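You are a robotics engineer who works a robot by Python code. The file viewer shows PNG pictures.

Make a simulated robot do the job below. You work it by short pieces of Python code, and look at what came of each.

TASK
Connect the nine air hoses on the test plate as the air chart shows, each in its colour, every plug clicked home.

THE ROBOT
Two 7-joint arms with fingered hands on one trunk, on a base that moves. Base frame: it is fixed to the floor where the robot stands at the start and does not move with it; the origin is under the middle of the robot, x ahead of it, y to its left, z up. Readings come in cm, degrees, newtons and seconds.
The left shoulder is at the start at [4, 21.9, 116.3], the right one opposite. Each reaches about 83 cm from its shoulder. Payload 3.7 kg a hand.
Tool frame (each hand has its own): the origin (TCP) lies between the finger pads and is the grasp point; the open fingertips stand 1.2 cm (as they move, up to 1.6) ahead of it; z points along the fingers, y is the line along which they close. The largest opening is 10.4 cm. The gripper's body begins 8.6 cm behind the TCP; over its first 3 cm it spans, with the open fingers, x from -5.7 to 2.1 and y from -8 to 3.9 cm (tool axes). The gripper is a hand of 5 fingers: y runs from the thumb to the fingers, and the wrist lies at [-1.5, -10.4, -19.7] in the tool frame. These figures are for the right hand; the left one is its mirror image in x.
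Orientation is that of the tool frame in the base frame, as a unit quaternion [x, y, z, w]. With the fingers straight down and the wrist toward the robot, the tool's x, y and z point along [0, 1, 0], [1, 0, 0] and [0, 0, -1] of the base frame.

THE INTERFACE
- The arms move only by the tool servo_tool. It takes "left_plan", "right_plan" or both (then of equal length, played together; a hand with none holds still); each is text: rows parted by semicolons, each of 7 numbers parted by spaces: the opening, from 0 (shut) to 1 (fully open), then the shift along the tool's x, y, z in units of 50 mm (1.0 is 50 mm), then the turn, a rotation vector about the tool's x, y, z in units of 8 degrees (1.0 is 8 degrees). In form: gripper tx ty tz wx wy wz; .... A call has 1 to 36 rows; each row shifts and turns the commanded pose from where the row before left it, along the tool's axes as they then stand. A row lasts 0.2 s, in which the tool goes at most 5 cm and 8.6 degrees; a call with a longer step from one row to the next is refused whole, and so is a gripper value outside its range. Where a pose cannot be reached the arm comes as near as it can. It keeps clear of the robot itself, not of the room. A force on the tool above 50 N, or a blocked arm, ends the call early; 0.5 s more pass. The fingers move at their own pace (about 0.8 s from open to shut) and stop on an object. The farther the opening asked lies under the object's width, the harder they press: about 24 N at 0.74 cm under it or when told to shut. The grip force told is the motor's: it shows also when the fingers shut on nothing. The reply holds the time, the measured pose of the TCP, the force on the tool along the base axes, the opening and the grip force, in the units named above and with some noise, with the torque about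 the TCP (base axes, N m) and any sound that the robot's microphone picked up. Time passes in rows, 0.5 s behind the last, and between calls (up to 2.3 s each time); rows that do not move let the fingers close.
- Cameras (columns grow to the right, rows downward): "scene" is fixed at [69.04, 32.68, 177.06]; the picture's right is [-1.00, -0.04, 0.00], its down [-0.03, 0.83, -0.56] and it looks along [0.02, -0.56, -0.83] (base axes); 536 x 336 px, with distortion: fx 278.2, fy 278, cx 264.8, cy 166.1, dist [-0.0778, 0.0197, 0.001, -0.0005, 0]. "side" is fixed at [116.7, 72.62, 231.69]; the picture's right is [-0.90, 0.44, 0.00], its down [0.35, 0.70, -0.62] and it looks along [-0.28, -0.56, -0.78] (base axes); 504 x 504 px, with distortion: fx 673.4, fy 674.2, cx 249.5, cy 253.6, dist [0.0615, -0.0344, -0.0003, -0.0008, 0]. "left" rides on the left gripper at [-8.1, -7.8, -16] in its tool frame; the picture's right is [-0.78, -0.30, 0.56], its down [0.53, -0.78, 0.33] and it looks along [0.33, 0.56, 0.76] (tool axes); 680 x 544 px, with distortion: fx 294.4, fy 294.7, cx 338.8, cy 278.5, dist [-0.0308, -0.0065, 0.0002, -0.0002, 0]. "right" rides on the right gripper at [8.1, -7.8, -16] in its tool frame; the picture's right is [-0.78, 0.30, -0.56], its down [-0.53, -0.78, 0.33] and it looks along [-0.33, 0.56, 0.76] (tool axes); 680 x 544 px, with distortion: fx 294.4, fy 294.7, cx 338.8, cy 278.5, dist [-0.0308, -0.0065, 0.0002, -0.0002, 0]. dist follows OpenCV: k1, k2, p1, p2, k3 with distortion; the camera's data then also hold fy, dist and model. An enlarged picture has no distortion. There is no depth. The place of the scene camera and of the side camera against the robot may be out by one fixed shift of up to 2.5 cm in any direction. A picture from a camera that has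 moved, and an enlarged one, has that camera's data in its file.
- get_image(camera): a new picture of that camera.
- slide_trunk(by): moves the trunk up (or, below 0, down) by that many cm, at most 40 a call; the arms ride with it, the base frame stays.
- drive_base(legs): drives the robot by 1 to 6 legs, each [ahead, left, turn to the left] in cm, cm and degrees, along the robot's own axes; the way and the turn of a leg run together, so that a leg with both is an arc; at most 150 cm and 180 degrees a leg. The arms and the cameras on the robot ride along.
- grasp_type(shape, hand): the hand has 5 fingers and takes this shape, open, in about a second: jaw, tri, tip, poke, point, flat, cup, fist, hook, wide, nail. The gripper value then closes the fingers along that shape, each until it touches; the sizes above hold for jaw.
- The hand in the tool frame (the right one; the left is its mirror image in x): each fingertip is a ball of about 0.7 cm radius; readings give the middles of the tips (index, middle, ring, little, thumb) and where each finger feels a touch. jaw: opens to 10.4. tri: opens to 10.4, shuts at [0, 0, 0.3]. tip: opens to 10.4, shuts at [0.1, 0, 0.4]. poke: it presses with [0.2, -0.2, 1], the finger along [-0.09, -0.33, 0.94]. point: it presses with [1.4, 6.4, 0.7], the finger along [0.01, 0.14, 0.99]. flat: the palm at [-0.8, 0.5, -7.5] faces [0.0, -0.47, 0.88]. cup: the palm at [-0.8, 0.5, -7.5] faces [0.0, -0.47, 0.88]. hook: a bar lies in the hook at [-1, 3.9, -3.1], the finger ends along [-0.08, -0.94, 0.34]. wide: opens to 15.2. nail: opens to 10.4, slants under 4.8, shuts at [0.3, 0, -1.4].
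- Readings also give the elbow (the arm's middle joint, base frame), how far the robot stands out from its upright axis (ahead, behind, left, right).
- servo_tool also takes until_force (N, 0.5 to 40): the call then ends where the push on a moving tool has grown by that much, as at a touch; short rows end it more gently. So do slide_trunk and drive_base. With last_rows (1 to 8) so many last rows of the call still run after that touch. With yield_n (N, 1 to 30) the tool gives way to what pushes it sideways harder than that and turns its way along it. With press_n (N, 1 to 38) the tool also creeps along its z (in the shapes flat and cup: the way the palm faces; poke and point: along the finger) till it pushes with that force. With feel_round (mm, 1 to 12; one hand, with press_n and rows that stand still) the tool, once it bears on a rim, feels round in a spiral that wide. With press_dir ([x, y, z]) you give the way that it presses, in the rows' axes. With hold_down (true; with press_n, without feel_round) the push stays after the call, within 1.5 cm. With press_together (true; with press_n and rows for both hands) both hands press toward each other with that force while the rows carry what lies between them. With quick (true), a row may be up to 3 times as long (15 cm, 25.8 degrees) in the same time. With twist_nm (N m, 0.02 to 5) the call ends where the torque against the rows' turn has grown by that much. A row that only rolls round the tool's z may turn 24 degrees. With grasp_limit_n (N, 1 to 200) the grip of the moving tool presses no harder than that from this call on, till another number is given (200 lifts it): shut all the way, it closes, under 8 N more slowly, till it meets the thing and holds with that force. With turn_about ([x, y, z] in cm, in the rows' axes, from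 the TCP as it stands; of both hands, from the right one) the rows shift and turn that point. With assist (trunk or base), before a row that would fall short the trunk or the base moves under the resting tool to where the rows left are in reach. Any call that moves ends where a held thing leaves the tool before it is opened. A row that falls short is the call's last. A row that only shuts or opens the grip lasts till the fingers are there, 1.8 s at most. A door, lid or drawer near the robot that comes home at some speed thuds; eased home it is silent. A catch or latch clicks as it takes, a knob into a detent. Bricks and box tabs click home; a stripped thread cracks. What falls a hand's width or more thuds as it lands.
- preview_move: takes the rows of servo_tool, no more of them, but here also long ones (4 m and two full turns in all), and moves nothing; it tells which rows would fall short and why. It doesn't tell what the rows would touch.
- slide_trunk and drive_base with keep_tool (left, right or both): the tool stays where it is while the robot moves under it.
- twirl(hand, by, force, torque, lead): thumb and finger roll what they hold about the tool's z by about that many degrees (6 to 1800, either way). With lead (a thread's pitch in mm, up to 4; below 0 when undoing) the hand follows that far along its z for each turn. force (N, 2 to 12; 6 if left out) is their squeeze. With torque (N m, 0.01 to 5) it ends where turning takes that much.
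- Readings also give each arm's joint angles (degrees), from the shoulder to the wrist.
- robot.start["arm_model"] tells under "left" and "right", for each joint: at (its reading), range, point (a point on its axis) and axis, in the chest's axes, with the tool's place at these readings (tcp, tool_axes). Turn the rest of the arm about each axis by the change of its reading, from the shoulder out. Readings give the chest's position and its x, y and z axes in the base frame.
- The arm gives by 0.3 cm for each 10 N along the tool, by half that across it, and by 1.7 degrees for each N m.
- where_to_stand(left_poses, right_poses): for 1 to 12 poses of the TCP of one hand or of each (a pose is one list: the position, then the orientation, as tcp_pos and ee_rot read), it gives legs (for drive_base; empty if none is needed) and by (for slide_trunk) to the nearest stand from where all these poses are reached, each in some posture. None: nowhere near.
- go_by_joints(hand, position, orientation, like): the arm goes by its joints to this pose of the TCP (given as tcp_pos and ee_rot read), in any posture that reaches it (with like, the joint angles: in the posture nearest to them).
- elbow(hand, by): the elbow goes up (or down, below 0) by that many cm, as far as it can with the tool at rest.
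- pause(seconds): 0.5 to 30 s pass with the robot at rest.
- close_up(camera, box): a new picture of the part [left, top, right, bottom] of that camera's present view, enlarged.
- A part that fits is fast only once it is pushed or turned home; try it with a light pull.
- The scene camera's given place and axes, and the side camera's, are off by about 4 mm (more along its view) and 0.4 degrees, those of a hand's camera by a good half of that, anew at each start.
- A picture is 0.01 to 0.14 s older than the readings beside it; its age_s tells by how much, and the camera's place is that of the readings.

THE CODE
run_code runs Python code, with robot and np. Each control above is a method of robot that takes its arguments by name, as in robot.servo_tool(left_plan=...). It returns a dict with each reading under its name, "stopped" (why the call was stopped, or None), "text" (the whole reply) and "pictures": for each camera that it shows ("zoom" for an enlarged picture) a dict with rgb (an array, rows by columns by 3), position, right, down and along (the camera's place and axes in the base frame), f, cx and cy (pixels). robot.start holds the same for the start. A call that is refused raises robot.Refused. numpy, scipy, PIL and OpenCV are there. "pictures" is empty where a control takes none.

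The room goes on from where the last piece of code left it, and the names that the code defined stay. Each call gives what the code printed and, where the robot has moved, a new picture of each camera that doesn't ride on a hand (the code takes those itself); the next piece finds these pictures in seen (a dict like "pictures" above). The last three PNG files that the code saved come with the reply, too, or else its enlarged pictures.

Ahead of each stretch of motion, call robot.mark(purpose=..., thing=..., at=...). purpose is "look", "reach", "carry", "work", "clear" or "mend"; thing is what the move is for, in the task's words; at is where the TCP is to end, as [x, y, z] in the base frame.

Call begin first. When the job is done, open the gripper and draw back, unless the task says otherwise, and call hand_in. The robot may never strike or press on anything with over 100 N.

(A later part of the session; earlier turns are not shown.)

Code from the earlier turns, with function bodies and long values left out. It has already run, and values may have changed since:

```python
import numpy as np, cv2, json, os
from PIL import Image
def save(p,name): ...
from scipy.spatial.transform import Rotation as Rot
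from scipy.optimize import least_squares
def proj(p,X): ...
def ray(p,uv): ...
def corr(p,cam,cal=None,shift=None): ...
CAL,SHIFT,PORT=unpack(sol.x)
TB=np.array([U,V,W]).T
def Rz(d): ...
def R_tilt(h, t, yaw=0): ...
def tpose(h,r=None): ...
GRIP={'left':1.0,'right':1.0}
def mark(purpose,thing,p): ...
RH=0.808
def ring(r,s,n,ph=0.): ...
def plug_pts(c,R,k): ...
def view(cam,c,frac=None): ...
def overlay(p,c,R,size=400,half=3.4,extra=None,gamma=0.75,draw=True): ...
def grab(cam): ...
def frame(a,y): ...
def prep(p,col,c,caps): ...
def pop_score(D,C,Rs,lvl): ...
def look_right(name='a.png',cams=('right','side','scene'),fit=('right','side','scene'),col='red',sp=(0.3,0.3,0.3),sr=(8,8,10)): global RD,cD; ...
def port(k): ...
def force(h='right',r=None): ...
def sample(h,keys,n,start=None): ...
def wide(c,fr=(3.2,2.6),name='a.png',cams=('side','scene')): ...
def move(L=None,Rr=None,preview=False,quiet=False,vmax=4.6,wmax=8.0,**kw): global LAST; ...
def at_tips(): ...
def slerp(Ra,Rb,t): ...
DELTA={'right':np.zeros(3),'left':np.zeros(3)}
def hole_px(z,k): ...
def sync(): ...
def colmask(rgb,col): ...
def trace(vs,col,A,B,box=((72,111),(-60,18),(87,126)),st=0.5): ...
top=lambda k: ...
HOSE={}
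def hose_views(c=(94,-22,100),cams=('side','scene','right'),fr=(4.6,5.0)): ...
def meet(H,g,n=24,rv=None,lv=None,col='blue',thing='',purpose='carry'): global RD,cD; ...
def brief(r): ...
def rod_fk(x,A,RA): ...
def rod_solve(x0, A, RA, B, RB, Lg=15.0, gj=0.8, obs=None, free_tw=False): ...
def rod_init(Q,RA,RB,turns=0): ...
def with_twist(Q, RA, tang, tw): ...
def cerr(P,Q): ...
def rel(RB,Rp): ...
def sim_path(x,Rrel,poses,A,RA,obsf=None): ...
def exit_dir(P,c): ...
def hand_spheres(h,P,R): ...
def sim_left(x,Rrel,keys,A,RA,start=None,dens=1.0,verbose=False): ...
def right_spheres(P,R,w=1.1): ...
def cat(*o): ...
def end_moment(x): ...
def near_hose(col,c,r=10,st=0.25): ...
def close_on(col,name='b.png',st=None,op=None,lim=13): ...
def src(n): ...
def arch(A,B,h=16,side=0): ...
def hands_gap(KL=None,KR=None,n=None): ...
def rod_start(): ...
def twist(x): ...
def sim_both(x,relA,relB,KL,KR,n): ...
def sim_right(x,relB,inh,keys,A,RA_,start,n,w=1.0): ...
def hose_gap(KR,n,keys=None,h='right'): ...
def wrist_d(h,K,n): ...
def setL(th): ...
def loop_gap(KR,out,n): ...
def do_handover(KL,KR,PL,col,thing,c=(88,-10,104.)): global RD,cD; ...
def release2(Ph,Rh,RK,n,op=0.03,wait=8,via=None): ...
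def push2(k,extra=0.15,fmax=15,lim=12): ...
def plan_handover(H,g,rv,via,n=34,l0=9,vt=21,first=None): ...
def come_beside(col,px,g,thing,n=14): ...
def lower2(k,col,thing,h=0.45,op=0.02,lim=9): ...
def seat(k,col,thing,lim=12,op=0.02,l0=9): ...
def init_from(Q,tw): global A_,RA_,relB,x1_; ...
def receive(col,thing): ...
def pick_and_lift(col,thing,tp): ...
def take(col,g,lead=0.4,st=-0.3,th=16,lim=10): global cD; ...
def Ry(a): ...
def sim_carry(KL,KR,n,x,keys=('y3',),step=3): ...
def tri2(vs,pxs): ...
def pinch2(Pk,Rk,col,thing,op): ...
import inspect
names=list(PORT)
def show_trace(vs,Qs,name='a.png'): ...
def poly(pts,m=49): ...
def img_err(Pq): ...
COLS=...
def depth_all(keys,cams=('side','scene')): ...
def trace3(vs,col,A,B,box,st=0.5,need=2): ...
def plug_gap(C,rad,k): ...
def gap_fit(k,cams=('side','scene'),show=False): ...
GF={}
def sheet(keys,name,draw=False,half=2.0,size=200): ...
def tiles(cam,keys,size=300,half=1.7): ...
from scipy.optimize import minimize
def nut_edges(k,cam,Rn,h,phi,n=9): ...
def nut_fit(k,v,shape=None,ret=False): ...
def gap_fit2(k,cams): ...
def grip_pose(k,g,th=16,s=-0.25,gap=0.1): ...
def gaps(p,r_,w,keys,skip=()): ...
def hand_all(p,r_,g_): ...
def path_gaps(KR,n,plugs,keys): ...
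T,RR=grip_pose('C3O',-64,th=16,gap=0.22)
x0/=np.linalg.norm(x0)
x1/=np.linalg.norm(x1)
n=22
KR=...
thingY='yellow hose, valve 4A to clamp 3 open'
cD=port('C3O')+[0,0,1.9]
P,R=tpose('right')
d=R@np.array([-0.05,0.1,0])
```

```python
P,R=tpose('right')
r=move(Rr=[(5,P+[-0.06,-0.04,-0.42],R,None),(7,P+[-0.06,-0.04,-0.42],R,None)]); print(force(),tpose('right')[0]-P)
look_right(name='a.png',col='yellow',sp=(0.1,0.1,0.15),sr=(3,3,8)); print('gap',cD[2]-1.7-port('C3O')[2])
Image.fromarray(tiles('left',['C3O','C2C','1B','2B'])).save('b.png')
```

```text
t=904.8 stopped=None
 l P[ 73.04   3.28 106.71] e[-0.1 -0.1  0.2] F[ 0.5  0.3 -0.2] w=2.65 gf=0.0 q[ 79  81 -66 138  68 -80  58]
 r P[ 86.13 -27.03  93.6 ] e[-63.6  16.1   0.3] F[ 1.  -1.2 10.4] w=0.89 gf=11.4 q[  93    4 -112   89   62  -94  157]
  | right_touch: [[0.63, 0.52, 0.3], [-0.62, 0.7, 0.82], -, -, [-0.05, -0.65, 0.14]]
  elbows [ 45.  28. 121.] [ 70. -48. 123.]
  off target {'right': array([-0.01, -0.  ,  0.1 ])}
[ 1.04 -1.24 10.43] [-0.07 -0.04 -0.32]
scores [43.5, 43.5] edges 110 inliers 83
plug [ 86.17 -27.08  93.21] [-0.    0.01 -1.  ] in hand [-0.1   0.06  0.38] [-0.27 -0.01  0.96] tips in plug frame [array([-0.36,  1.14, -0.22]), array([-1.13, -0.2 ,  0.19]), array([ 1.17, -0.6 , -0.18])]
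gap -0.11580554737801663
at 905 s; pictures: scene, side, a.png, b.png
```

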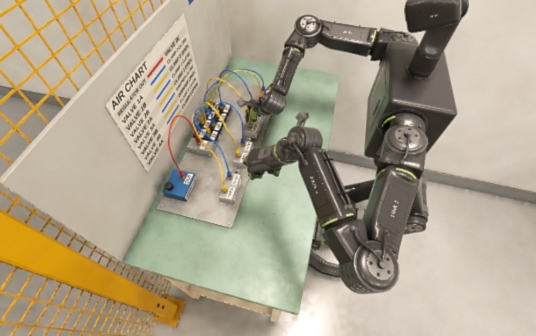

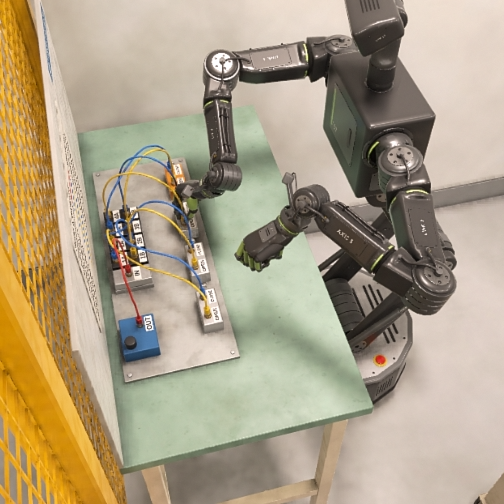

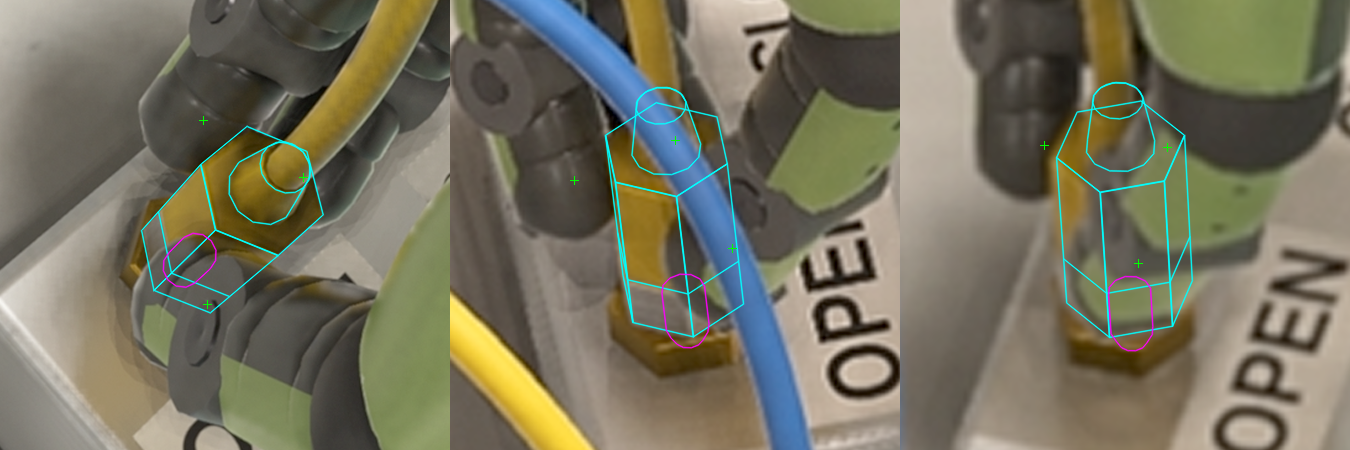

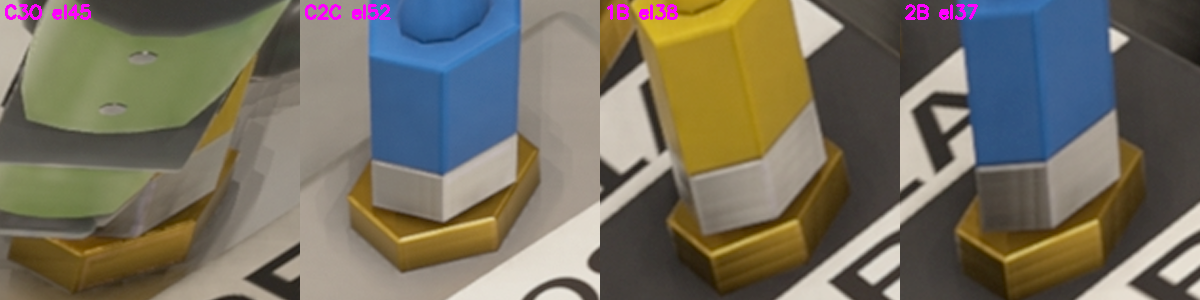

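```python
def dense(Q):
    s=np.r_[0,np.cumsum(np.linalg.norm(np.diff(Q,axis=0),axis=1))]; t=np.arange(0,s[-1],0.6); return np.array([np.interp(t,s,Q[:,j]) for j in range(3)]).T,np.minimum(t,s[-1]-t)
HK=list(HOSE); HD={k:dense(HOSE[k]) for k in HK}
BODY=[((0.2,1.8,-9),2.1),((-3.5,1.8,-8.8),2.2),((-1.7,1.8,-9),2.2),((-0.2,-1.5,-11),2.4),((-3.2,-1.5,-11),2.5),((-1.5,-4,-13),3.2),((-1.5,-7,-16),3.6),((-1.5,-10.4,-19.7),5),
      ((-2.5,-0.6,-6.4),0.7),((-2.5,0.4,-4.9),0.8),((-2.7,2.2,-4.6),0.9),((-3.7,-0.55,-6.9),0.7),((-4.0,0.4,-5.6),0.8),((-4.4,1.9,-5.6),0.85),((0.2,-3.8,-6.6),1.5),((0,-3,-8.5),1.8)]
MID=[((-0.9,-0.6,-6.0),0.7),((-0.9,0.4,-4.4),0.8),((-0.9,2.3,-4.1),0.9)]
THB=[((0,-3.6,-4.6),1.1),((-0.3,-2.3,-3.2),0.9),((-0.8,-0.8,-2.4),0.8)]
MODEL={'point':(BODY+MID+THB+[((1.4,6.3,0),0.7),((1.38,6.1,-1.2),0.75),((1.35,5.8,-2.4),0.8),((1.2,4.9,-4.7),0.9),((1.05,3.6,-6.5),1.0)],np.array([1.4,6.3,0.]),np.array([0.01,0.14,0.99])),
       'poke':(BODY+MID+THB[:2]+[((0.26,0.03,0.34),0.7),((0.4,0.5,-0.8),0.75),((0.5,1.1,-1.9),0.8),((0.7,2.6,-4.2),0.9),((0.8,2.6,-6.3),1.0)],np.array([0.26,0.03,0.34]),np.array([-0.09,-0.33,0.94]))}
def model(shape,h):
    S_,tip,dirn=MODEL[shape]; m=np.array([1,1,1.]) if h=='right' else np.array([-1,1,1.])
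    return np.array([s[0] for s in S_])*m,np.array([s[1] for s in S_]),tip*m,dirn*m
ALLP=np.vstack([HD[k][0] for k in HK]); ALLD=np.concatenate([HD[k][1] for k in HK]); ALLK=np.concatenate([[i]*len(HD[k][0]) for i,k in enumerate(HK)])
PLUGS={k:port(k)+np.outer(np.linspace(0.5,2.4,4),[0,0,1]) for k in names}
def pen(C,rad,k):
    D=(np.linalg.norm(C[:,None]-ALLP[None],axis=2)-rad[:,None]-0.3); own=np.linalg.norm(ALLP-top(k),axis=1)<1.2; D[:,own]=9; d=D.min(0)
    per={h:d[ALLK==i].min() for i,h in enumerate(HK)}; w=1+(8/(ALLD+2))**2
    cost=sum((np.maximum(0.5-d,0)*w)[ALLK==i].max() for i in range(len(HK)))
    Pp=np.vstack([PLUGS[j] for j in names if j!=k]); hard=(np.linalg.norm(C[:,None]-Pp[None],axis=2)-rad[:,None]-0.75).min()
    hard=min(hard,(C[:,2]-rad-92.0).min(),(111.3-C[:,0]-rad).min())
    return cost+20*max(0.5-hard,0),per,hard
def press_pose(k,h,shape,az,g,lx,ly):
    C0,rad,tip,dirn=model(shape,h); R=Rz(g)@Ry(-lx)@Rot.from_euler('x',ly,degrees=True).as_matrix()@R_tilt(h,0,0)
    c=port(k)+np.array([1.05*np.cos(np.radians(az)),1.05*np.sin(np.radians(az)),2.65+0.58]); P=c-R@tip
    return P,R,P+C0@R.T,rad,R@dirn
rg=np.random.default_rng(0); BEST={}
for k in ('1B','2B'):
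  for h in ('left','right'):
    for shape in ('point','poke'):
        f=lambda x:(lambda P,R,C,rad,d:pen(C,rad,k)[0]+0.15*max(np.degrees(np.arccos(-d[2]))-30,0)+0.1*max(abs(x[1])-65,0)+20*max(0.2+(d[:2]@[np.cos(np.radians(x[0])),np.sin(np.radians(x[0]))]),0.2)-4)(*press_pose(k,h,shape,*x))
        X=np.c_[rg.uniform(60,300,500),rg.uniform(-70,70,500),rg.uniform(-30,45,500),rg.uniform(-35,35,500)]; s=np.array([f(x) for x in X])
        rs=[minimize(f,X[i],method='Nelder-Mead',options=dict(maxfev=250,initial_simplex=X[i]+np.vstack([np.zeros(4),np.eye(4)*10]))) for i in np.argsort(s)[:3]]; r=min(rs,key=lambda r:r.fun)
        P,R,C,rad,d=press_pose(k,h,shape,*r.x); c,per,hard=pen(C,rad,k); BEST[k,h,shape]=r.x
        print(k,h,shape,r.x.round(),'cost %.1f'%r.fun,{a:round(float(b),1) for a,b in per.items() if b<1.5},'hard %.1f'%hard,'finger',d.round(2),'wrist',C[7].round())
```

```text
1B left point [ 81.  45. -19. -27.] cost 0.0 {'y1': 0.8} hard 2.2 finger [ 0.22 -0.43 -0.87] wrist [ 85. -17. 116.]
code363:30: RuntimeWarning: invalid value encountered in arccos
  f=lambda x:(lambda P,R,C,rad,d:pen(C,rad,k)[0]+0.15*max(np.degrees(np.arccos(-d[2]))-30,0)+0.1*max(abs(x[1])-65,0)+20*max(0.2+(d[:2]@[np.cos(np.radians(x[0])),np.sin(np.radians(x[0]))]),0.2)-4)(*press_pose(k,h,shape,*x))
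1B left poke [133.  13.  39. -17.] cost 0.0 {'y1': 0.6, 'b1': 0.5, 'b2': 0.8} hard 2.2 finger [ 0.37 -0.1  -0.93] wrist [ 79. -15. 103.]
1B right point [103.   5.   8. -25.] cost 0.0 {'y1': 0.9, 'b1': 1.3} hard 2.2 finger [ 0.3  -0.39 -0.87] wrist [ 81. -14. 111.]
1B right poke [184.  -6.  38. -16.] cost 0.0 {'y1': 0.5, 'b1': 0.8} hard 2.2 finger [ 0.23 -0.37 -0.9 ] wrist [ 80. -13. 104.]
2B left point [125. -20.   5.   6.] cost 0.0 {'b1': 0.5, 'b2': 0.9} hard 2.2 finger [ 0.24  0.01 -0.97] wrist [ 84. -16. 113.]
2B left poke [124.  34.  46. -28.] cost 0.4 {'b1': 0.5, 'b2': 1.2, 'y4': 0.5} hard 2.1 finger [ 0.53 -0.08 -0.84] wrist [ 78. -25.  99.]
2B right point [ 85.  50. -25. -11.] cost 0.0 {'b1': 0.6, 'b2': 0.6, 'y3': 1.2} hard 2.2 finger [-0.04 -0.33 -0.94] wrist [ 96. -28. 120.]
2B right poke [120. -27.  48.  16.] cost 0.3 {'b1': 0.2, 'b2': 1.1, 'y4': 0.5} hard 2.2 finger [ 0.5  -0.06 -0.87] wrist [ 79. -20. 100.]
at 905 s; pictures: none, as the robot has not moved
```

```python
P,R=tpose('right'); x0=R[:,0].copy(); x0[2]=0; x0/=np.linalg.norm(x0); Rw=R_tilt('right',0,-15); n=22
KR=[(1,P+[0,0,0.3],R,0.15),(3,P+[0,0,0.4],R,0.24),(6,P-x0*2.3+[0,0,1.8],R,None),(11,P-x0*6+[0,1.5,4],slerp(R,Rw,0.2),None),(n,[74.5,-19,99.5],Rw,0.25)]
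path_gaps(KR,n,('C3C','C3O'),('b4','y4','b1')); print(hands_gap(None,KR).min(),wrist_d('right',KR,n).min())
if move(Rr=KR,preview=True):
    mark('clear',thingY,KR[-1][1]); move(Rr=KR)
    LAST=robot.grasp_type(shape='point',hand='right'); sync(); GRIP['right']=1.0; print(LAST['text'][:100]); print(LAST['right_fingertips'],LAST['right_grip_width'],tpose('right')[0])
    wide((75,-19,105),fr=(7,6),name='a.png'); save(grab('right'),'b.png'); save(grab('left'),'c.png')
    for k in ('C3O','C3C','GO','GC'): GF[k]=gap_fit(k)
```

```text
0 [ 86.1 -27.   93.6] {'C3C': 1.6, 'C3O': -0.4} {'b4': 0.2, 'y4': 0.5, 'b1': 4.9}
1 [ 86.1 -27.   93.9] {'C3C': 1.4, 'C3O': -0.1} {'b4': -0.0, 'y4': 0.7, 'b1': 4.8}
2 [ 86.1 -27.   94. ] {'C3C': 1.3, 'C3O': 0.2} {'b4': -0.3, 'y4': 0.9, 'b1': 4.8}
3 [ 86.1 -27.   94. ] {'C3C': 1.1, 'C3O': 0.4} {'b4': -0.5, 'y4': 1.1, 'b1': 4.8}
4 [ 85.7 -27.3  94.3] {'C3C': 1.1, 'C3O': 0.4} {'b4': -0.5, 'y4': 1.0, 'b1': 5.2}
5 [ 84.9 -27.8  94.9] {'C3C': 1.4, 'C3O': 0.8} {'b4': -0.4, 'y4': 1.1, 'b1': 6.0}
6 [ 84.1 -28.1  95.4] {'C3C': 1.9, 'C3O': 1.4} {'b4': -0.4, 'y4': 1.4, 'b1': 6.7}
7 [ 83.4 -28.1  95.9] {'C3C': 2.5, 'C3O': 1.8} {'b4': 0.2, 'y4': 1.7, 'b1': 7.2}
8 [ 82.7 -28.1  96.4] {'C3C': 3.0, 'C3O': 2.4} {'b4': 0.8, 'y4': 2.2, 'b1': 7.8}
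9 [ 82.  -28.2  96.9] {'C3C': 3.6, 'C3O': 3.0} {'b4': 1.3, 'y4': 2.6, 'b1': 8.5}
10 [ 81.4 -28.2  97.3] {'C3C': 4.2, 'C3O': 3.6} {'b4': 1.8, 'y4': 3.1, 'b1': 9.1}
11 [ 80.8 -28.2  97.6] {'C3C': 4.8, 'C3O': 4.2} {'b4': 2.3, 'y4': 3.5, 'b1': 9.7}
12 [ 80.1 -28.   97.9] {'C3C': 5.5, 'C3O': 4.6} {'b4': 2.9, 'y4': 3.9, 'b1': 10.1}
13 [ 79.4 -27.4  98.1] {'C3C': 6.4, 'C3O': 5.1} {'b4': 3.6, 'y4': 4.3, 'b1': 10.1}
14 [ 78.6 -26.5  98.4] {'C3C': 7.5, 'C3O': 5.7} {'b4': 4.6, 'y4': 4.6, 'b1': 9.5}
15 [ 77.9 -25.4  98.6] {'C3C': 8.6, 'C3O': 6.5} {'b4': 5.9, 'y4': 4.9, 'b1': 8.7}
16 [ 77.1 -24.2  98.8] {'C3C': 9.7, 'C3O': 7.4} {'b4': 7.1, 'y4': 5.3, 'b1': 7.9}
17 [ 76.4 -23.   99. ] {'C3C': 10.9, 'C3O': 8.5} {'b4': 8.4, 'y4': 6.1, 'b1': 7.2}
18 [ 75.8 -21.8  99.2] {'C3C': 12.1, 'C3O': 9.5} {'b4': 9.8, 'y4': 7.1, 'b1': 6.7}
19 [ 75.3 -20.7  99.3] {'C3C': 13.3, 'C3O': 10.3} {'b4': 11.0, 'y4': 7.9, 'b1': 6.6}
20 [ 74.9 -19.8  99.4] {'C3C': 14.2, 'C3O': 10.9} {'b4': 12.0, 'y4': 8.6, 'b1': 6.7}
21 [ 74.6 -19.2  99.5] {'C3C': 14.8, 'C3O': 11.4} {'b4': 12.7, 'y4': 9.1, 'b1': 6.8}
22 [ 74.5 -19.   99.5] {'C3C': 15.0, 'C3O': 11.6} {'b4': 13.0, 'y4': 9.3, 'b1': 6.9}
4.9 38.0
22 rows: every row is in reach
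t=910.1 stopped=None
 l P[ 73.1    3.28 106.7 ] e[-0.1 -0.1  0.3] F[0.3 0.3 0.7] w=2.65 gf=0.0 q[ 79  81 -66 138  68 -80  58]
 r P[ 74.4  -18.82  99.1 ] e[-15.2  -0.2   0.1] F[-0.1  0.1 -0.2] w=2.74 gf=0.1 q[ 104   -1 -106  108   67  -91  126]
  elbows [ 45.  28. 121.] [ 69. -45. 129.]
  off target {'right': array([-0.1 ,  0.18, -0.4 ])}
time_s: 911.7
left_tcp_pos: [72.09, -12.21, 106.76]
left_ee_rot: [0.778, 0.629, -0.003, -0.002]
left
[[1.34, 6.46, -0.02], [-1.0, -0.78, -5.5], [-2.36, -0.97, -5.83], [-3.83, -1.11, -6.12], [1.84, 3.28, -2.7]] 0.0 [ 74.4  -18.84  99.09]
C3O gap 0.01 [0.01, 0.01, 0.02] axis [ 0.01 -0.01] score 86
C3C gap 0.09 [0.09, 0.09, 0.09] axis [0.03 0.02] score 82
GO gap 0.06 [0.06, 0.07, 0.05] axis [0.02 0.  ] score 78
GC gap 0.07 [0.07, 0.1, 0.07] axis [-0.01  0.01] score 84
at 912 s; pictures: scene, side, a.png, b.png, c.png
```

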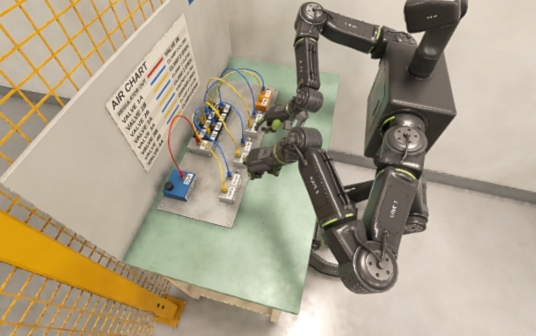

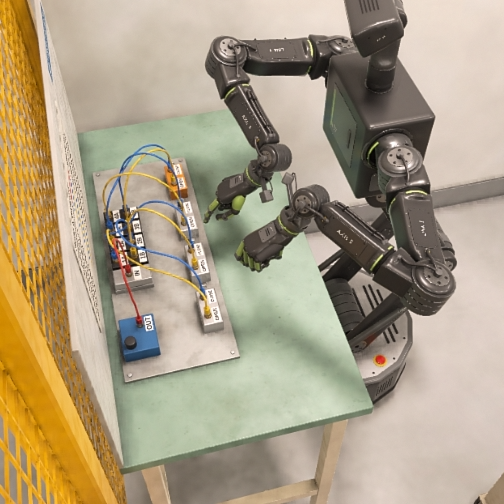

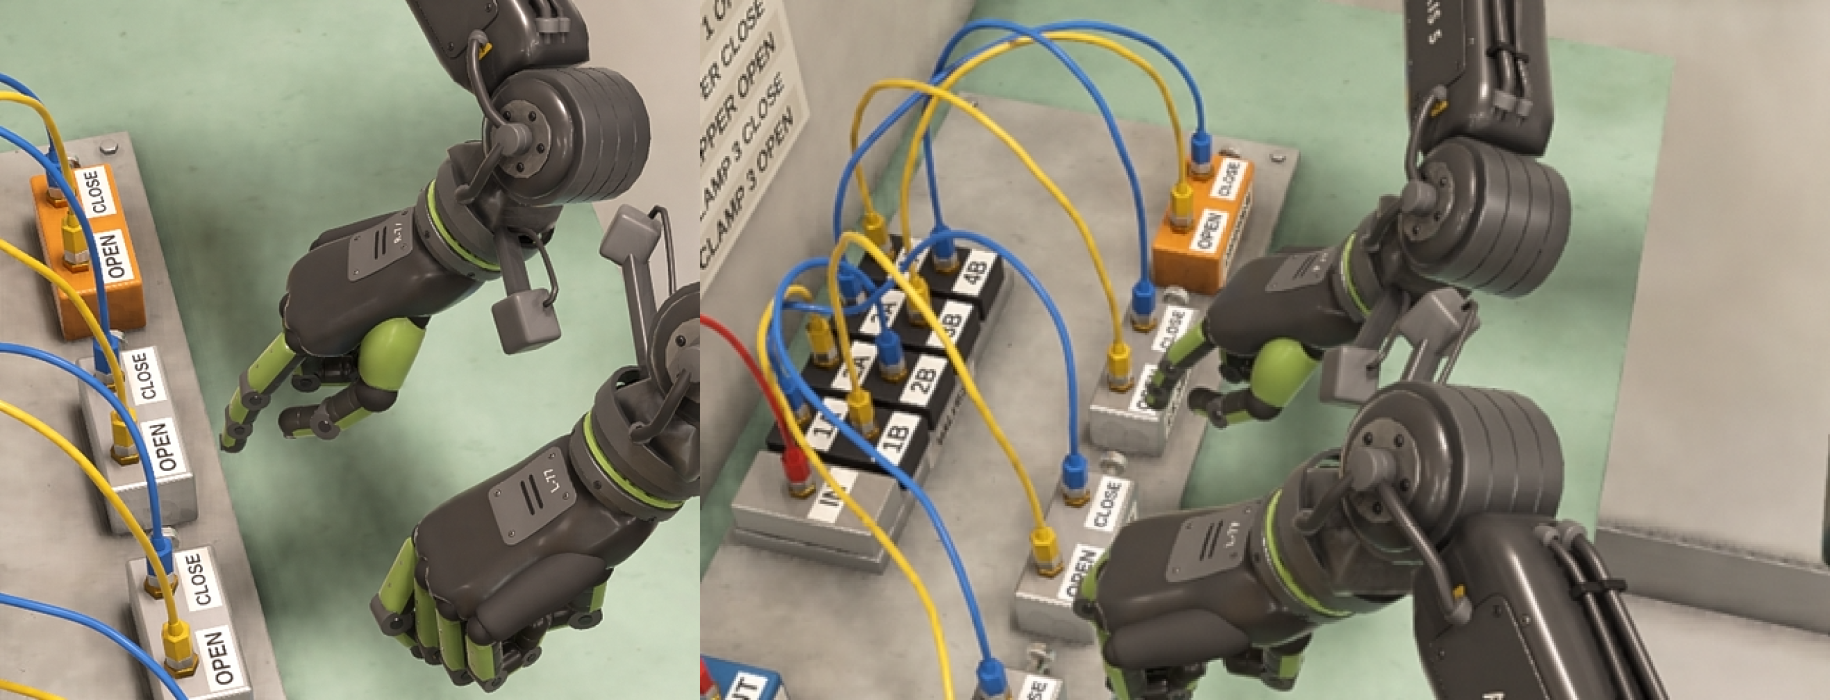

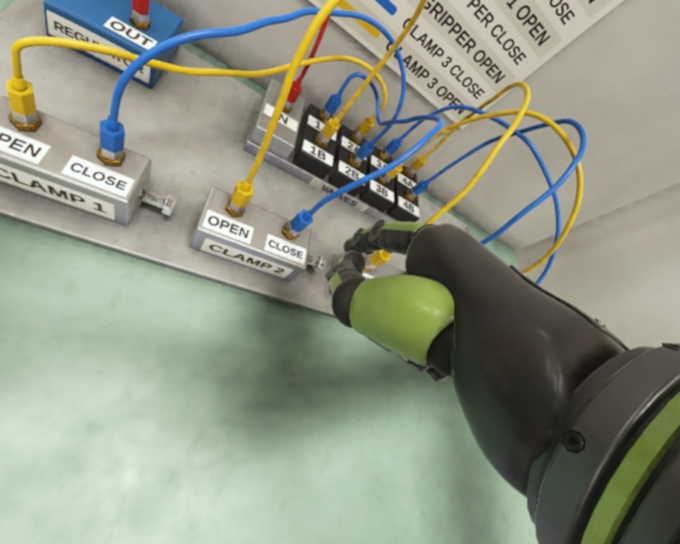

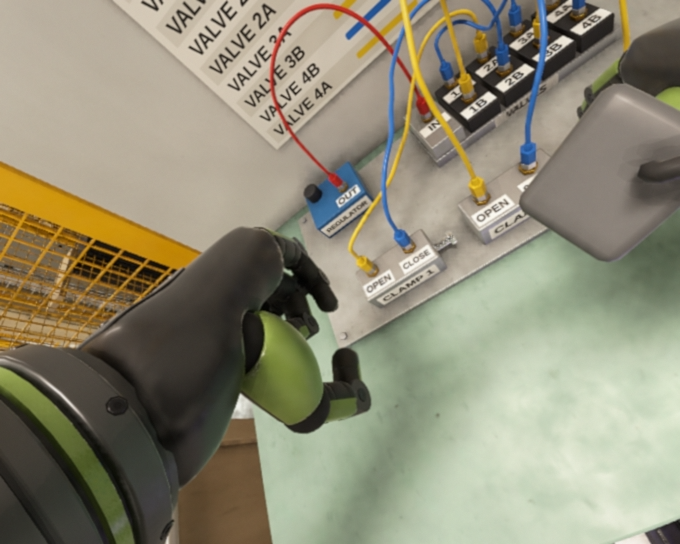

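```python
def anchored(k,cams):
    vs=[]; info=[]
    for cam in cams:
        v=view(cam,port(k)+[0,0,0.9],frac=12)
        if v is None: continue
        d=TB.T@v['position']-port(k)
        if d[2]/np.linalg.norm(d)>0.88: continue
        x,s,ppc=nut_fit(k,v,shape=(0.915,0.6,0.))
        if cam in('side','scene'):
            if np.hypot(*x)>0.1 or s<0.8: x=x*0
        elif np.hypot(*x)>0.35 or s<1.3: continue
        v=dict(v); v['cx']=v['cx']+x[0]*ppc; v['cy']=v['cy']+x[1]*ppc; vs.append(v); info.append((cam,x.round(2).tolist(),round(float(s),1)))
    return vs,info
def gap_joint(k,cams=('side','scene','left','right'),lat=0.06):
    vs,info=anchored(k,cams); c0=port(k)+[0,0,1.7]; R0_=frame([0,0,-1.],[1,0,0]); D=[prep(v,COLS[k],c0,()) for v in vs]; rg=np.random.default_rng(2); out=[]; sg0=np.array([0.2,lat,lat,4,4,20.])
    for rs in range(2):
        mu=np.zeros(6); Cv=np.diag(sg0**2)
        for it in range(18):
            X=rg.multivariate_normal(mu,Cv,1000 if it<2 else 350)
            Rs=R0_@Rot.from_rotvec(np.radians(X[:,3:]*[1,1,0])).as_matrix()@Rot.from_rotvec(np.radians(X[:,3:]*[0,0,1])).as_matrix()
            piv=port(k)+np.c_[X[:,1],X[:,2],-0.35+0*X[:,0]]; C=piv-Rs[:,:,2]*(0.35+1.7+X[:,:1])
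            sc=pop_score(D,C,Rs,0 if it<8 else 1)-0.5*np.sum((X/sg0)**2,1); o=np.argsort(-sc)[:25]
            dd=X[o]-mu; mu=X[o].mean(0); Cv=0.25*Cv+0.75*(0.6*np.cov(X[o].T)+0.4*dd.T@dd/len(o))+np.diag((sg0*0.004)**2)
        out.append((sc[o[0]],X[o[0]],C[o[0]],Rs[o[0]]))
    out.sort(key=lambda o:-o[0]); sc,X,c,R=out[0]
    print(k,'gap %.2f/%.2f'%(X[0],out[1][1][0]),'lat',X[1:3].round(2),'axis',R[:2,2].round(2),'sc %.0f'%sc,[i[0] for i in info]); return X[0],c,R,vs
GJ_={k:gap_joint(k) for k in ('1B','2B','C2C','C2O','C1C','C1O','IN','1A','2A','3B','C3C')}
Image.fromarray(np.vstack([np.hstack([overlay(v,GJ_[k][1],GJ_[k][2],330,2.2) for v in (GJ_[k][3]*2)[:4]]) for k in('1B','2B','C2C')])).save('a.png')
```

```text
1B gap 0.13/0.13 lat [ 0.01 -0.03] axis [0.02 0.  ] sc 230 ['side', 'scene', 'left', 'right']
2B gap 0.10/0.10 lat [ 0.01 -0.05] axis [-0.01  0.02] sc 204 ['side', 'scene', 'left', 'right']
C2C gap 0.16/0.16 lat [ 0.01 -0.02] axis [0.03 0.03] sc 194 ['side', 'scene', 'left', 'right']
C2O gap 0.03/0.03 lat [ 0.03 -0.01] axis [-0.03 -0.02] sc 214 ['side', 'scene', 'left', 'right']
C1C gap 0.03/0.03 lat [ 0.03 -0.03] axis [-0.04  0.02] sc 194 ['side', 'scene', 'left', 'right']
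C1O gap 0.03/0.03 lat [ 0.03 -0.03] axis [-0.02  0.03] sc 225 ['side', 'scene', 'left', 'right']
IN gap 0.03/0.03 lat [ 0.04 -0.02] axis [ 0.04 -0.01] sc 151 ['side', 'scene', 'left']
1A gap 0.04/0.04 lat [0.03 0.01] axis [-0.02 -0.03] sc 192 ['side', 'scene', 'left', 'right']
2A gap 0.03/0.03 lat [ 0.03 -0.  ] axis [-0.02  0.03] sc 179 ['side', 'scene', 'left', 'right']
3B gap 0.06/0.06 lat [0.02 0.02] axis [0.02 0.02] sc 88 ['side', 'scene', 'right']
C3C gap 0.09/0.06 lat [-0.01  0.02] axis [0.03 0.01] sc 81 ['side', 'scene']
at 912 s; pictures: a.png
```

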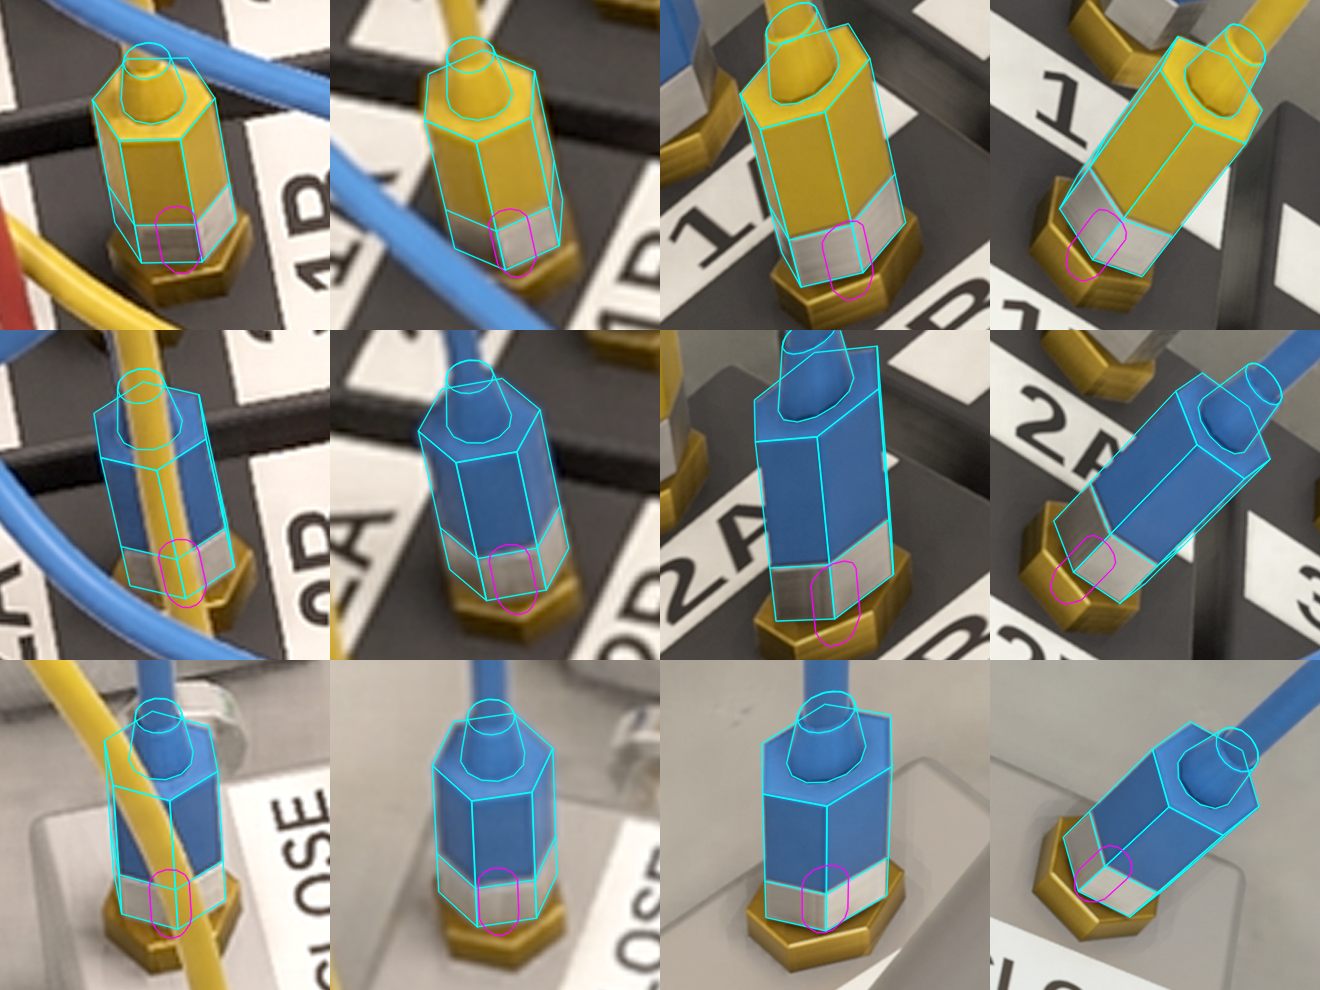

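```python
PT=[((1.34,6.46,-0.02),0.7),((1.33,6.25,-1.1),0.75),((1.3,5.95,-2.2),0.8),((1.25,5.4,-3.5),0.8),((1.2,4.8,-4.7),0.9),((1.1,3.7,-6.3),1.0),
    ((1.84,3.28,-2.7),0.75),((1.7,2.0,-2.7),0.8),((1.5,0.6,-2.9),0.9),((1.2,-0.9,-3.5),0.95),((0.9,-2.2,-4.4),1.2),((0.6,-2.6,-6.3),1.7),((0.3,-2.6,-8.4),1.9),
    ((-1,-0.78,-5.5),0.7),((-0.95,0.5,-4.3),0.8),((-0.9,2.5,-4.2),0.9),((-0.9,2.6,-6.2),0.95),((-2.36,-0.97,-5.83),0.7),((-2.5,0.4,-4.6),0.8),((-2.7,2.3,-4.5),0.9),((-2.7,2.4,-6.3),0.95),((-3.83,-1.1,-6.1),0.7),((-4.0,0.3,-5.3),0.8),((-4.4,1.9,-5.4),0.85),
    ((0.2,1.8,-9),2.1),((-3.5,1.8,-8.8),2.2),((-1.7,1.8,-9),2.2),((-0.2,-1.5,-11),2.4),((-3.2,-1.5,-11),2.5),((-1.5,-4,-13),3.2),((-1.5,-7,-16),3.6),((-1.5,-10.4,-19.7),5)]
P,R=tpose('right'); ims=[]
for cam,fr in (('side',8),('scene',8),('right',3)):
    v=view(cam,P+R@[0,1,-6.],frac=fr); im=np.asarray(v['rgb']).astype(np.uint8).copy(); im=(255*(im/255.)**0.7).astype(np.uint8); s=640/im.shape[0]; im=cv2.resize(im,None,fx=s,fy=s,interpolation=cv2.INTER_CUBIC)
    for c,r_ in PT:
        W=TB@(P+R@np.array(c)); z=(W-v['position'])@v['along']
        if z>5: q=proj(v,W)[0]*s; cv2.circle(im,(int(q[0]),int(q[1])),int(r_*v['f']/z*s),(255,0,255),1,cv2.LINE_AA)
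    w=im.shape[1]; ims.append(im[:640,max(w//2-320,0):max(w//2-320,0)+640])
Image.fromarray(np.hstack(ims)).save('a.png')
```

```text
at 912 s; pictures: a.png
```

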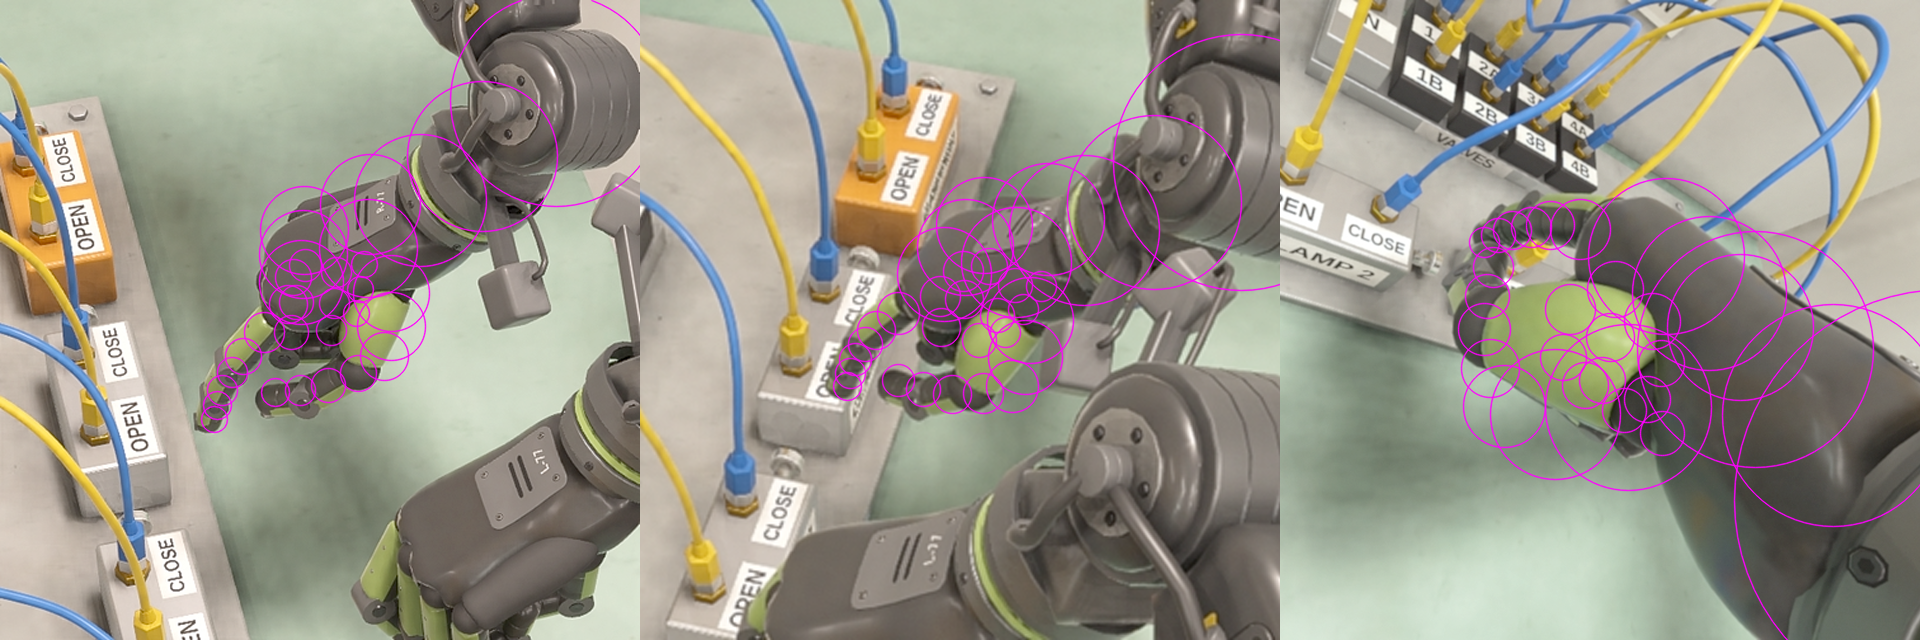

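```python
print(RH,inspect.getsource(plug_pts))
MODEL['point']=(PT,np.array([1.34,6.46,-0.02]),np.array([0.01,0.14,0.99]))
for k in ('C2C','1B','2B'):
    Rp=GJ_[k][2]; print(k,'corners at az',sorted(np.round(np.degrees(np.arctan2(*((ring(RH,0,6)@Rp.T)[:,[1,0]].T)))%360)))
def clear(C,rad,k):
    D=(np.linalg.norm(C[:,None]-ALLP[None],axis=2)-rad[:,None]-0.3); D[:3,np.linalg.norm(ALLP-top(k),axis=1)<2.5]=9; d=D.min(0)
    per={h:d[ALLK==i].min() for i,h in enumerate(HK)}
    Pp=np.vstack([PLUGS[j] for j in names if j!=k]); hard=(np.linalg.norm(C[:,None]-Pp[None],axis=2)-rad[:,None]-0.75).min()
    return per,min(hard,(111.3-C[:,0]-rad).min())
def objective(x,k,h):
    P,R,C,rad,d=press_pose(k,h,'point',*x[:4]); per,hard=clear(C,rad,k); v=np.array(list(per.values()))
    c=np.sum(np.exp(-np.clip(v,-3,9)/0.7))+np.exp(-(hard-0.5)/0.5)
    up=R.T@[0,0,-1.]; c+=0.02*max(abs(np.degrees(np.arcsin(up[0])))-15,0)+0.02*max(abs(np.degrees(np.arcsin(up[1]))-12)-22,0)
    rad_=np.array([np.cos(np.radians(x[0])),np.sin(np.radians(x[0]))]); c+=3*max(d[:2]@rad_+0.1,0)+0.02*max(abs(x[1])-45,0)
    w=np.array([x[4],x[5],1.]); w/=np.linalg.norm(w)
    for t in (2,4,6,8,10,13,16):
        per2,hard2=clear(C+w*t,rad,k); c+=0.3*np.sum(np.exp(-np.clip(list(per2.values()),-3,9)/0.7))
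    return c+2*max(-(w[:2]@rad_),0)
rg=np.random.default_rng(1); BP={}
for k in ('1B','2B'):
  for h in ('right','left'):
    X=np.c_[rg.uniform(70,260,250),rg.uniform(-50,50,250),rg.uniform(-20,30,250),rg.uniform(-25,25,250),rg.uniform(-1,0.1,250),rg.uniform(-0.4,0.6,250)]; s=np.array([objective(x,k,h) for x in X])
    rs=[minimize(objective,X[i],args=(k,h),method='Nelder-Mead',options=dict(maxfev=300,initial_simplex=X[i]+np.vstack([np.zeros(6),np.diag([12,10,8,8,0.25,0.25])]))) for i in np.argsort(s)[:2]]; r=min(rs,key=lambda r:r.fun); x=r.x
    P,R,C,rad,d=press_pose(k,h,'point',*x[:4]); per,hard=clear(C,rad,k); BP[k,h]=x; w=np.array([x[4],x[5],1.]); w/=np.linalg.norm(w)
    print(k,h,x.round(1),'cost %.2f'%r.fun,{a:round(float(b),1) for a,b in per.items() if b<2.5},'hard %.1f'%hard,'finger',d.round(2),'wrist',C[-1].round(),'way',[round(float(min(clear(C+w*t,rad,k)[0].values())),1) for t in range(2,20,2)])
```

```text
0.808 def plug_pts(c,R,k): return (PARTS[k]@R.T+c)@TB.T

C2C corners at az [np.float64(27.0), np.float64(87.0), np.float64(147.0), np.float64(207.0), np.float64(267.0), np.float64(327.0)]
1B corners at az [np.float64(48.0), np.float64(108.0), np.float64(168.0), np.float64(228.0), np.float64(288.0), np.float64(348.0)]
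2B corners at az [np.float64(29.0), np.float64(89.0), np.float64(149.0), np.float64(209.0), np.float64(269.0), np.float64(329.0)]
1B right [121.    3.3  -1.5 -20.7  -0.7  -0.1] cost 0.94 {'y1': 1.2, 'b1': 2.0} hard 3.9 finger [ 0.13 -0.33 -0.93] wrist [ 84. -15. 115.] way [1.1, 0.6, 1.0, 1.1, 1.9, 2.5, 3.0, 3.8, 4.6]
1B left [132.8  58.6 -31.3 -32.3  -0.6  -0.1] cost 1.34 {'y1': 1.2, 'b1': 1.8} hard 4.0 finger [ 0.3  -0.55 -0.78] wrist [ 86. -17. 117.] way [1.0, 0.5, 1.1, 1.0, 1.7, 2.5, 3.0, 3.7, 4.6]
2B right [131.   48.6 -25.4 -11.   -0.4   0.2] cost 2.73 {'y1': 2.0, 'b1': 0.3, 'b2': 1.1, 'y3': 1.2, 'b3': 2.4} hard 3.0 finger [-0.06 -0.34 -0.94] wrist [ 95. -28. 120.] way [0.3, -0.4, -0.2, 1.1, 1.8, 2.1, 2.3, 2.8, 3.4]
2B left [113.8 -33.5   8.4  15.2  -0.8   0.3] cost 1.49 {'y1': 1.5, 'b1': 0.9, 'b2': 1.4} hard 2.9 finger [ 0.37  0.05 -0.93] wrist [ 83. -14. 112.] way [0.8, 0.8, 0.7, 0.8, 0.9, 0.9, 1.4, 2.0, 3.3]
at 912 s; pictures: none, as the robot has not moved
```

```python
def fix2(cam='right',keys=None,smin=1.9):
    obs=[]; pc=corr(grab(cam),cam)
    for k in keys or names:
        d=PORT[k]-pc['position']
        if d@pc['along']<3 or np.linalg.norm(d)>42 or not(0.4<-d[2]/np.linalg.norm(d)<0.9): continue
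        uv=proj(pc,PORT[k])[0]
        if not(60<uv[0]<620 and 45<uv[1]<500): continue
        v=view(cam,port(k)+[0,0,0.4],frac=12); x,s,ppc=nut_fit(k,v,shape=(0.915,0.6,0.))
        if s>smin and np.hypot(*x)<0.4:
            r=np.ravel(ray(v,proj(v,PORT[k])[0]+x*ppc)); obs.append((k,r/np.linalg.norm(r),d,s))
    if len(obs)<2: print('few nuts',len(obs)); return
    def res(t):
        o=[t/0.15]
        for k,r,d,mx in obs: o.append(((d-t)-r*((d-t)@r))/(0.02+0.002*np.linalg.norm(d)))
        return np.concatenate(o)
    t=least_squares(res,np.zeros(3),loss='soft_l1').x
    DELTA[cam]=DELTA[cam]+t; LAST[cam+'_tcp_pos']=list(np.array(LAST[cam+'_tcp_pos'])+t)
    print('fix2',cam,(TB.T@t).round(2),{k:(round(float(mx),1),round(float(np.linalg.norm(np.cross(d-t,r))),2)) for k,r,d,mx in obs})
def tip_now(h='right'):
    P,R=tpose(h); return P+R@np.array(LAST[h+'_fingertips'][0])
def pt_pose(k,h,az,g,lx,ly,rho=1.03,up=0.0,gap=0.15):
    C0,rad,tip,dirn=model('point',h); R=Rz(g)@Ry(-lx)@Rot.from_euler('x',ly,degrees=True).as_matrix()@R_tilt(h,0,0)
    c=port(k)+np.array([rho*np.cos(np.radians(az)),rho*np.sin(np.radians(az)),2.6+gap+0.65+up]); return c-R@tip,R,c
def pt_path(h,K,n,k):
    C0,rad,tip,dirn=model('point',h); o=[]
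    for p,r_,g_ in sample(h,K,n):
        per,hard=clear(p+C0@r_.T,rad,k); a=min(per,key=per.get); o.append('%s %.1f'%(a,per[a]) if per[a]<hard else 'hard %.1f'%hard)
    print(o)
def look_tip(h,k,name='a.png',cams=('side','scene','left','right')):
    c=tip_now(h); ims=[]
    for cam in cams:
        v=view(cam,port(k)+[0,0,2.2],frac=12)
        if v is None: continue
        ims.append(overlay(v,port(k)+[0,0,2.6],frame([0,0,-1.],[1,0,0]),400,3.0,draw=False).copy())
        cen=proj(v,TB@(port(k)+[0,0,2.1]))[0]; ppc=np.linalg.norm(proj(v,TB@(port(k)+[0,0,2.6])+v['right'])-proj(v,TB@(port(k)+[0,0,2.6]))); s=400/(6*ppc); q=(proj(v,TB@c)[0]-cen)*s+200
        cv2.circle(ims[-1],(int(q[0]),int(q[1])),int(0.7*400/6),(255,0,255),1,cv2.LINE_AA)
    Image.fromarray(np.hstack(ims)).save(name); d=c-port(k); print('tip rel',d.round(2),'rho %.2f az %.0f'%(np.hypot(*d[:2]),np.degrees(np.arctan2(d[1],d[0]))%360),LAST[h+'_fingertips'][0])
fix2('right')
T,RR,c=pt_pose('C2C','right',203,8,0,0,up=0.9); n=10
KR=[(6,T+[-1.3,-0.4,1.2],RR,None),(n,T,RR,None)]; pt_path('right',KR,n,'C2C'); print(hands_gap(None,KR).min())
thingB='blue hose, valve 1A to clamp 2 close'
if move(Rr=KR,preview=True):
    mark('mend',thingB,T); move(Rr=KR); fix2('right'); look_tip('right','C2C')
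```

```text
fix2 right [0.05 0.04 0.04] {'1B': (2.5, 0.02), 'C1C': (2.7, 0.0), 'C2O': (3.0, 0.01), 'C2C': (2.7, 0.01)}
['b1 4.4', 'b1 4.2', 'b1 3.6', 'b1 2.9', 'b1 2.2', 'b1 1.7', 'b1 1.3', 'b1 0.9', 'b1 0.5', 'b1 0.3', 'b1 0.2']
5.0
10 rows: every row is in reach
t=914.1 stopped=None
 l P[ 73.07   3.29 106.69] e[-0.1 -0.1  0.3] F[-0.4  0.4  0.6] w=2.65 gf=0.0 q[ 79  81 -66 138  68 -80  58]
 r P[ 79.15 -19.71  95.89] e[ 8.3 -0.1  0.1] F[-0.1 -0.1 -0.7] w=0.00 gf=0.3 q[ 101    8 -112  107   55  -70  102]
  elbows [ 45.  28. 121.] [ 69. -50. 127.]
  off target {'right': array([ 0.06, -0.04, -0.01])}
fix2 right [ 0.   -0.    0.06] {'1B': (2.6, 0.03), 'C1O': (2.8, 0.02), 'C1C': (3.0, 0.01), 'C2O': (2.5, 0.01), 'C2C': (2.6, 0.01)}
tip rel [-1.08 -0.4   4.35] rho 1.15 az 200 [1.39, 6.28, -0.04]
at 914 s; pictures: scene, side, a.png
```

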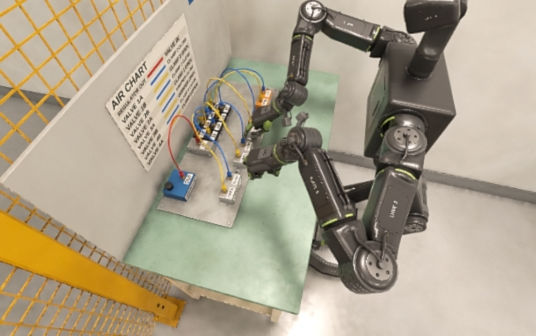

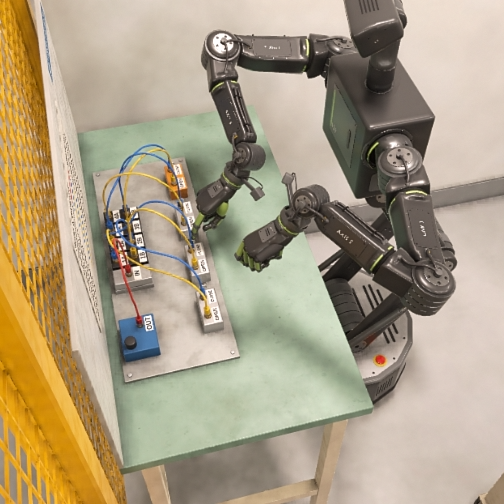

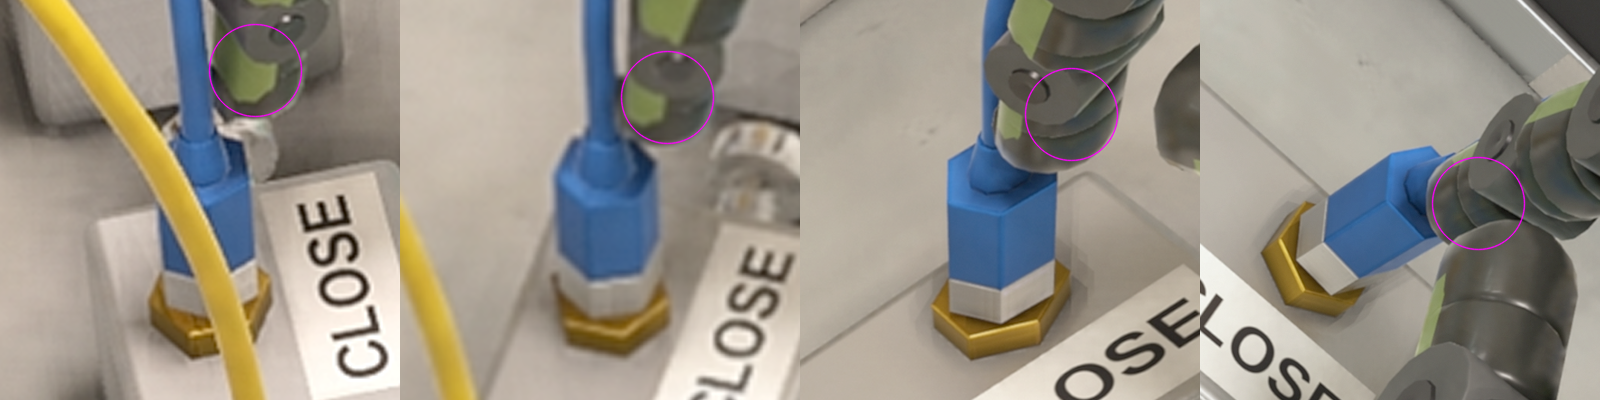

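```python
P,R=tpose('right'); inw=-np.array([np.cos(np.radians(200)),np.sin(np.radians(200)),0])
mark('work',thingB,P-[0,0,1.2])
r=move(Rr=[(3,P+inw*0.08-[0,0,0.85],R,None),(12,P+inw*0.2-[0,0,2.2],R,None)],until_force=13); print(force(),tpose('right')[0]-P)
look_tip('right','C2C'); GJ_['C2C']=gap_joint('C2C')
```

```text
t=916.9 stopped=stopped in row 11 (right hand): the force on the tool changed by as much as was asked; the commanded pose now lies on the row's line, as far along as the tool got
 l P[ 73.05   3.28 106.7 ] e[-0.1 -0.1  0.3] F[0.4 0.3 0.3] w=2.65 gf=0.0 q[ 79  81 -66 138  68 -80  58]
 r P[ 79.45 -19.47  94.68] e[ 8.4  0.7 -2.1] F[-0.8 -0.5  2.4] w=9.60 gf=0.0 q[  99    8 -114  107   50  -70  105]
  | right_touch: [[1.33, 6.47, 0.62], -, -, -, -]
  | stopped in row 11 (right hand): the force on the tool changed by as much as was asked; the commanded pose now lies on the row's line, as far along as the tool got
  elbows [ 45.  28. 121.] [ 69. -50. 126.]
  off target {'right': array([0.11, 0.18, 0.93])}
[-0.82 -0.48  2.4 ] [ 0.3   0.25 -1.27]
tip rel [-0.99 -0.21  3.24] rho 1.01 az 192 [1.34, 6.07, 0.05]
C2C gap 0.10/0.11 lat [ 0.02 -0.01] axis [-0.07 -0.04] sc 135 ['side', 'scene', 'left', 'right']
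at 917 s; pictures: scene, side, a.png
```

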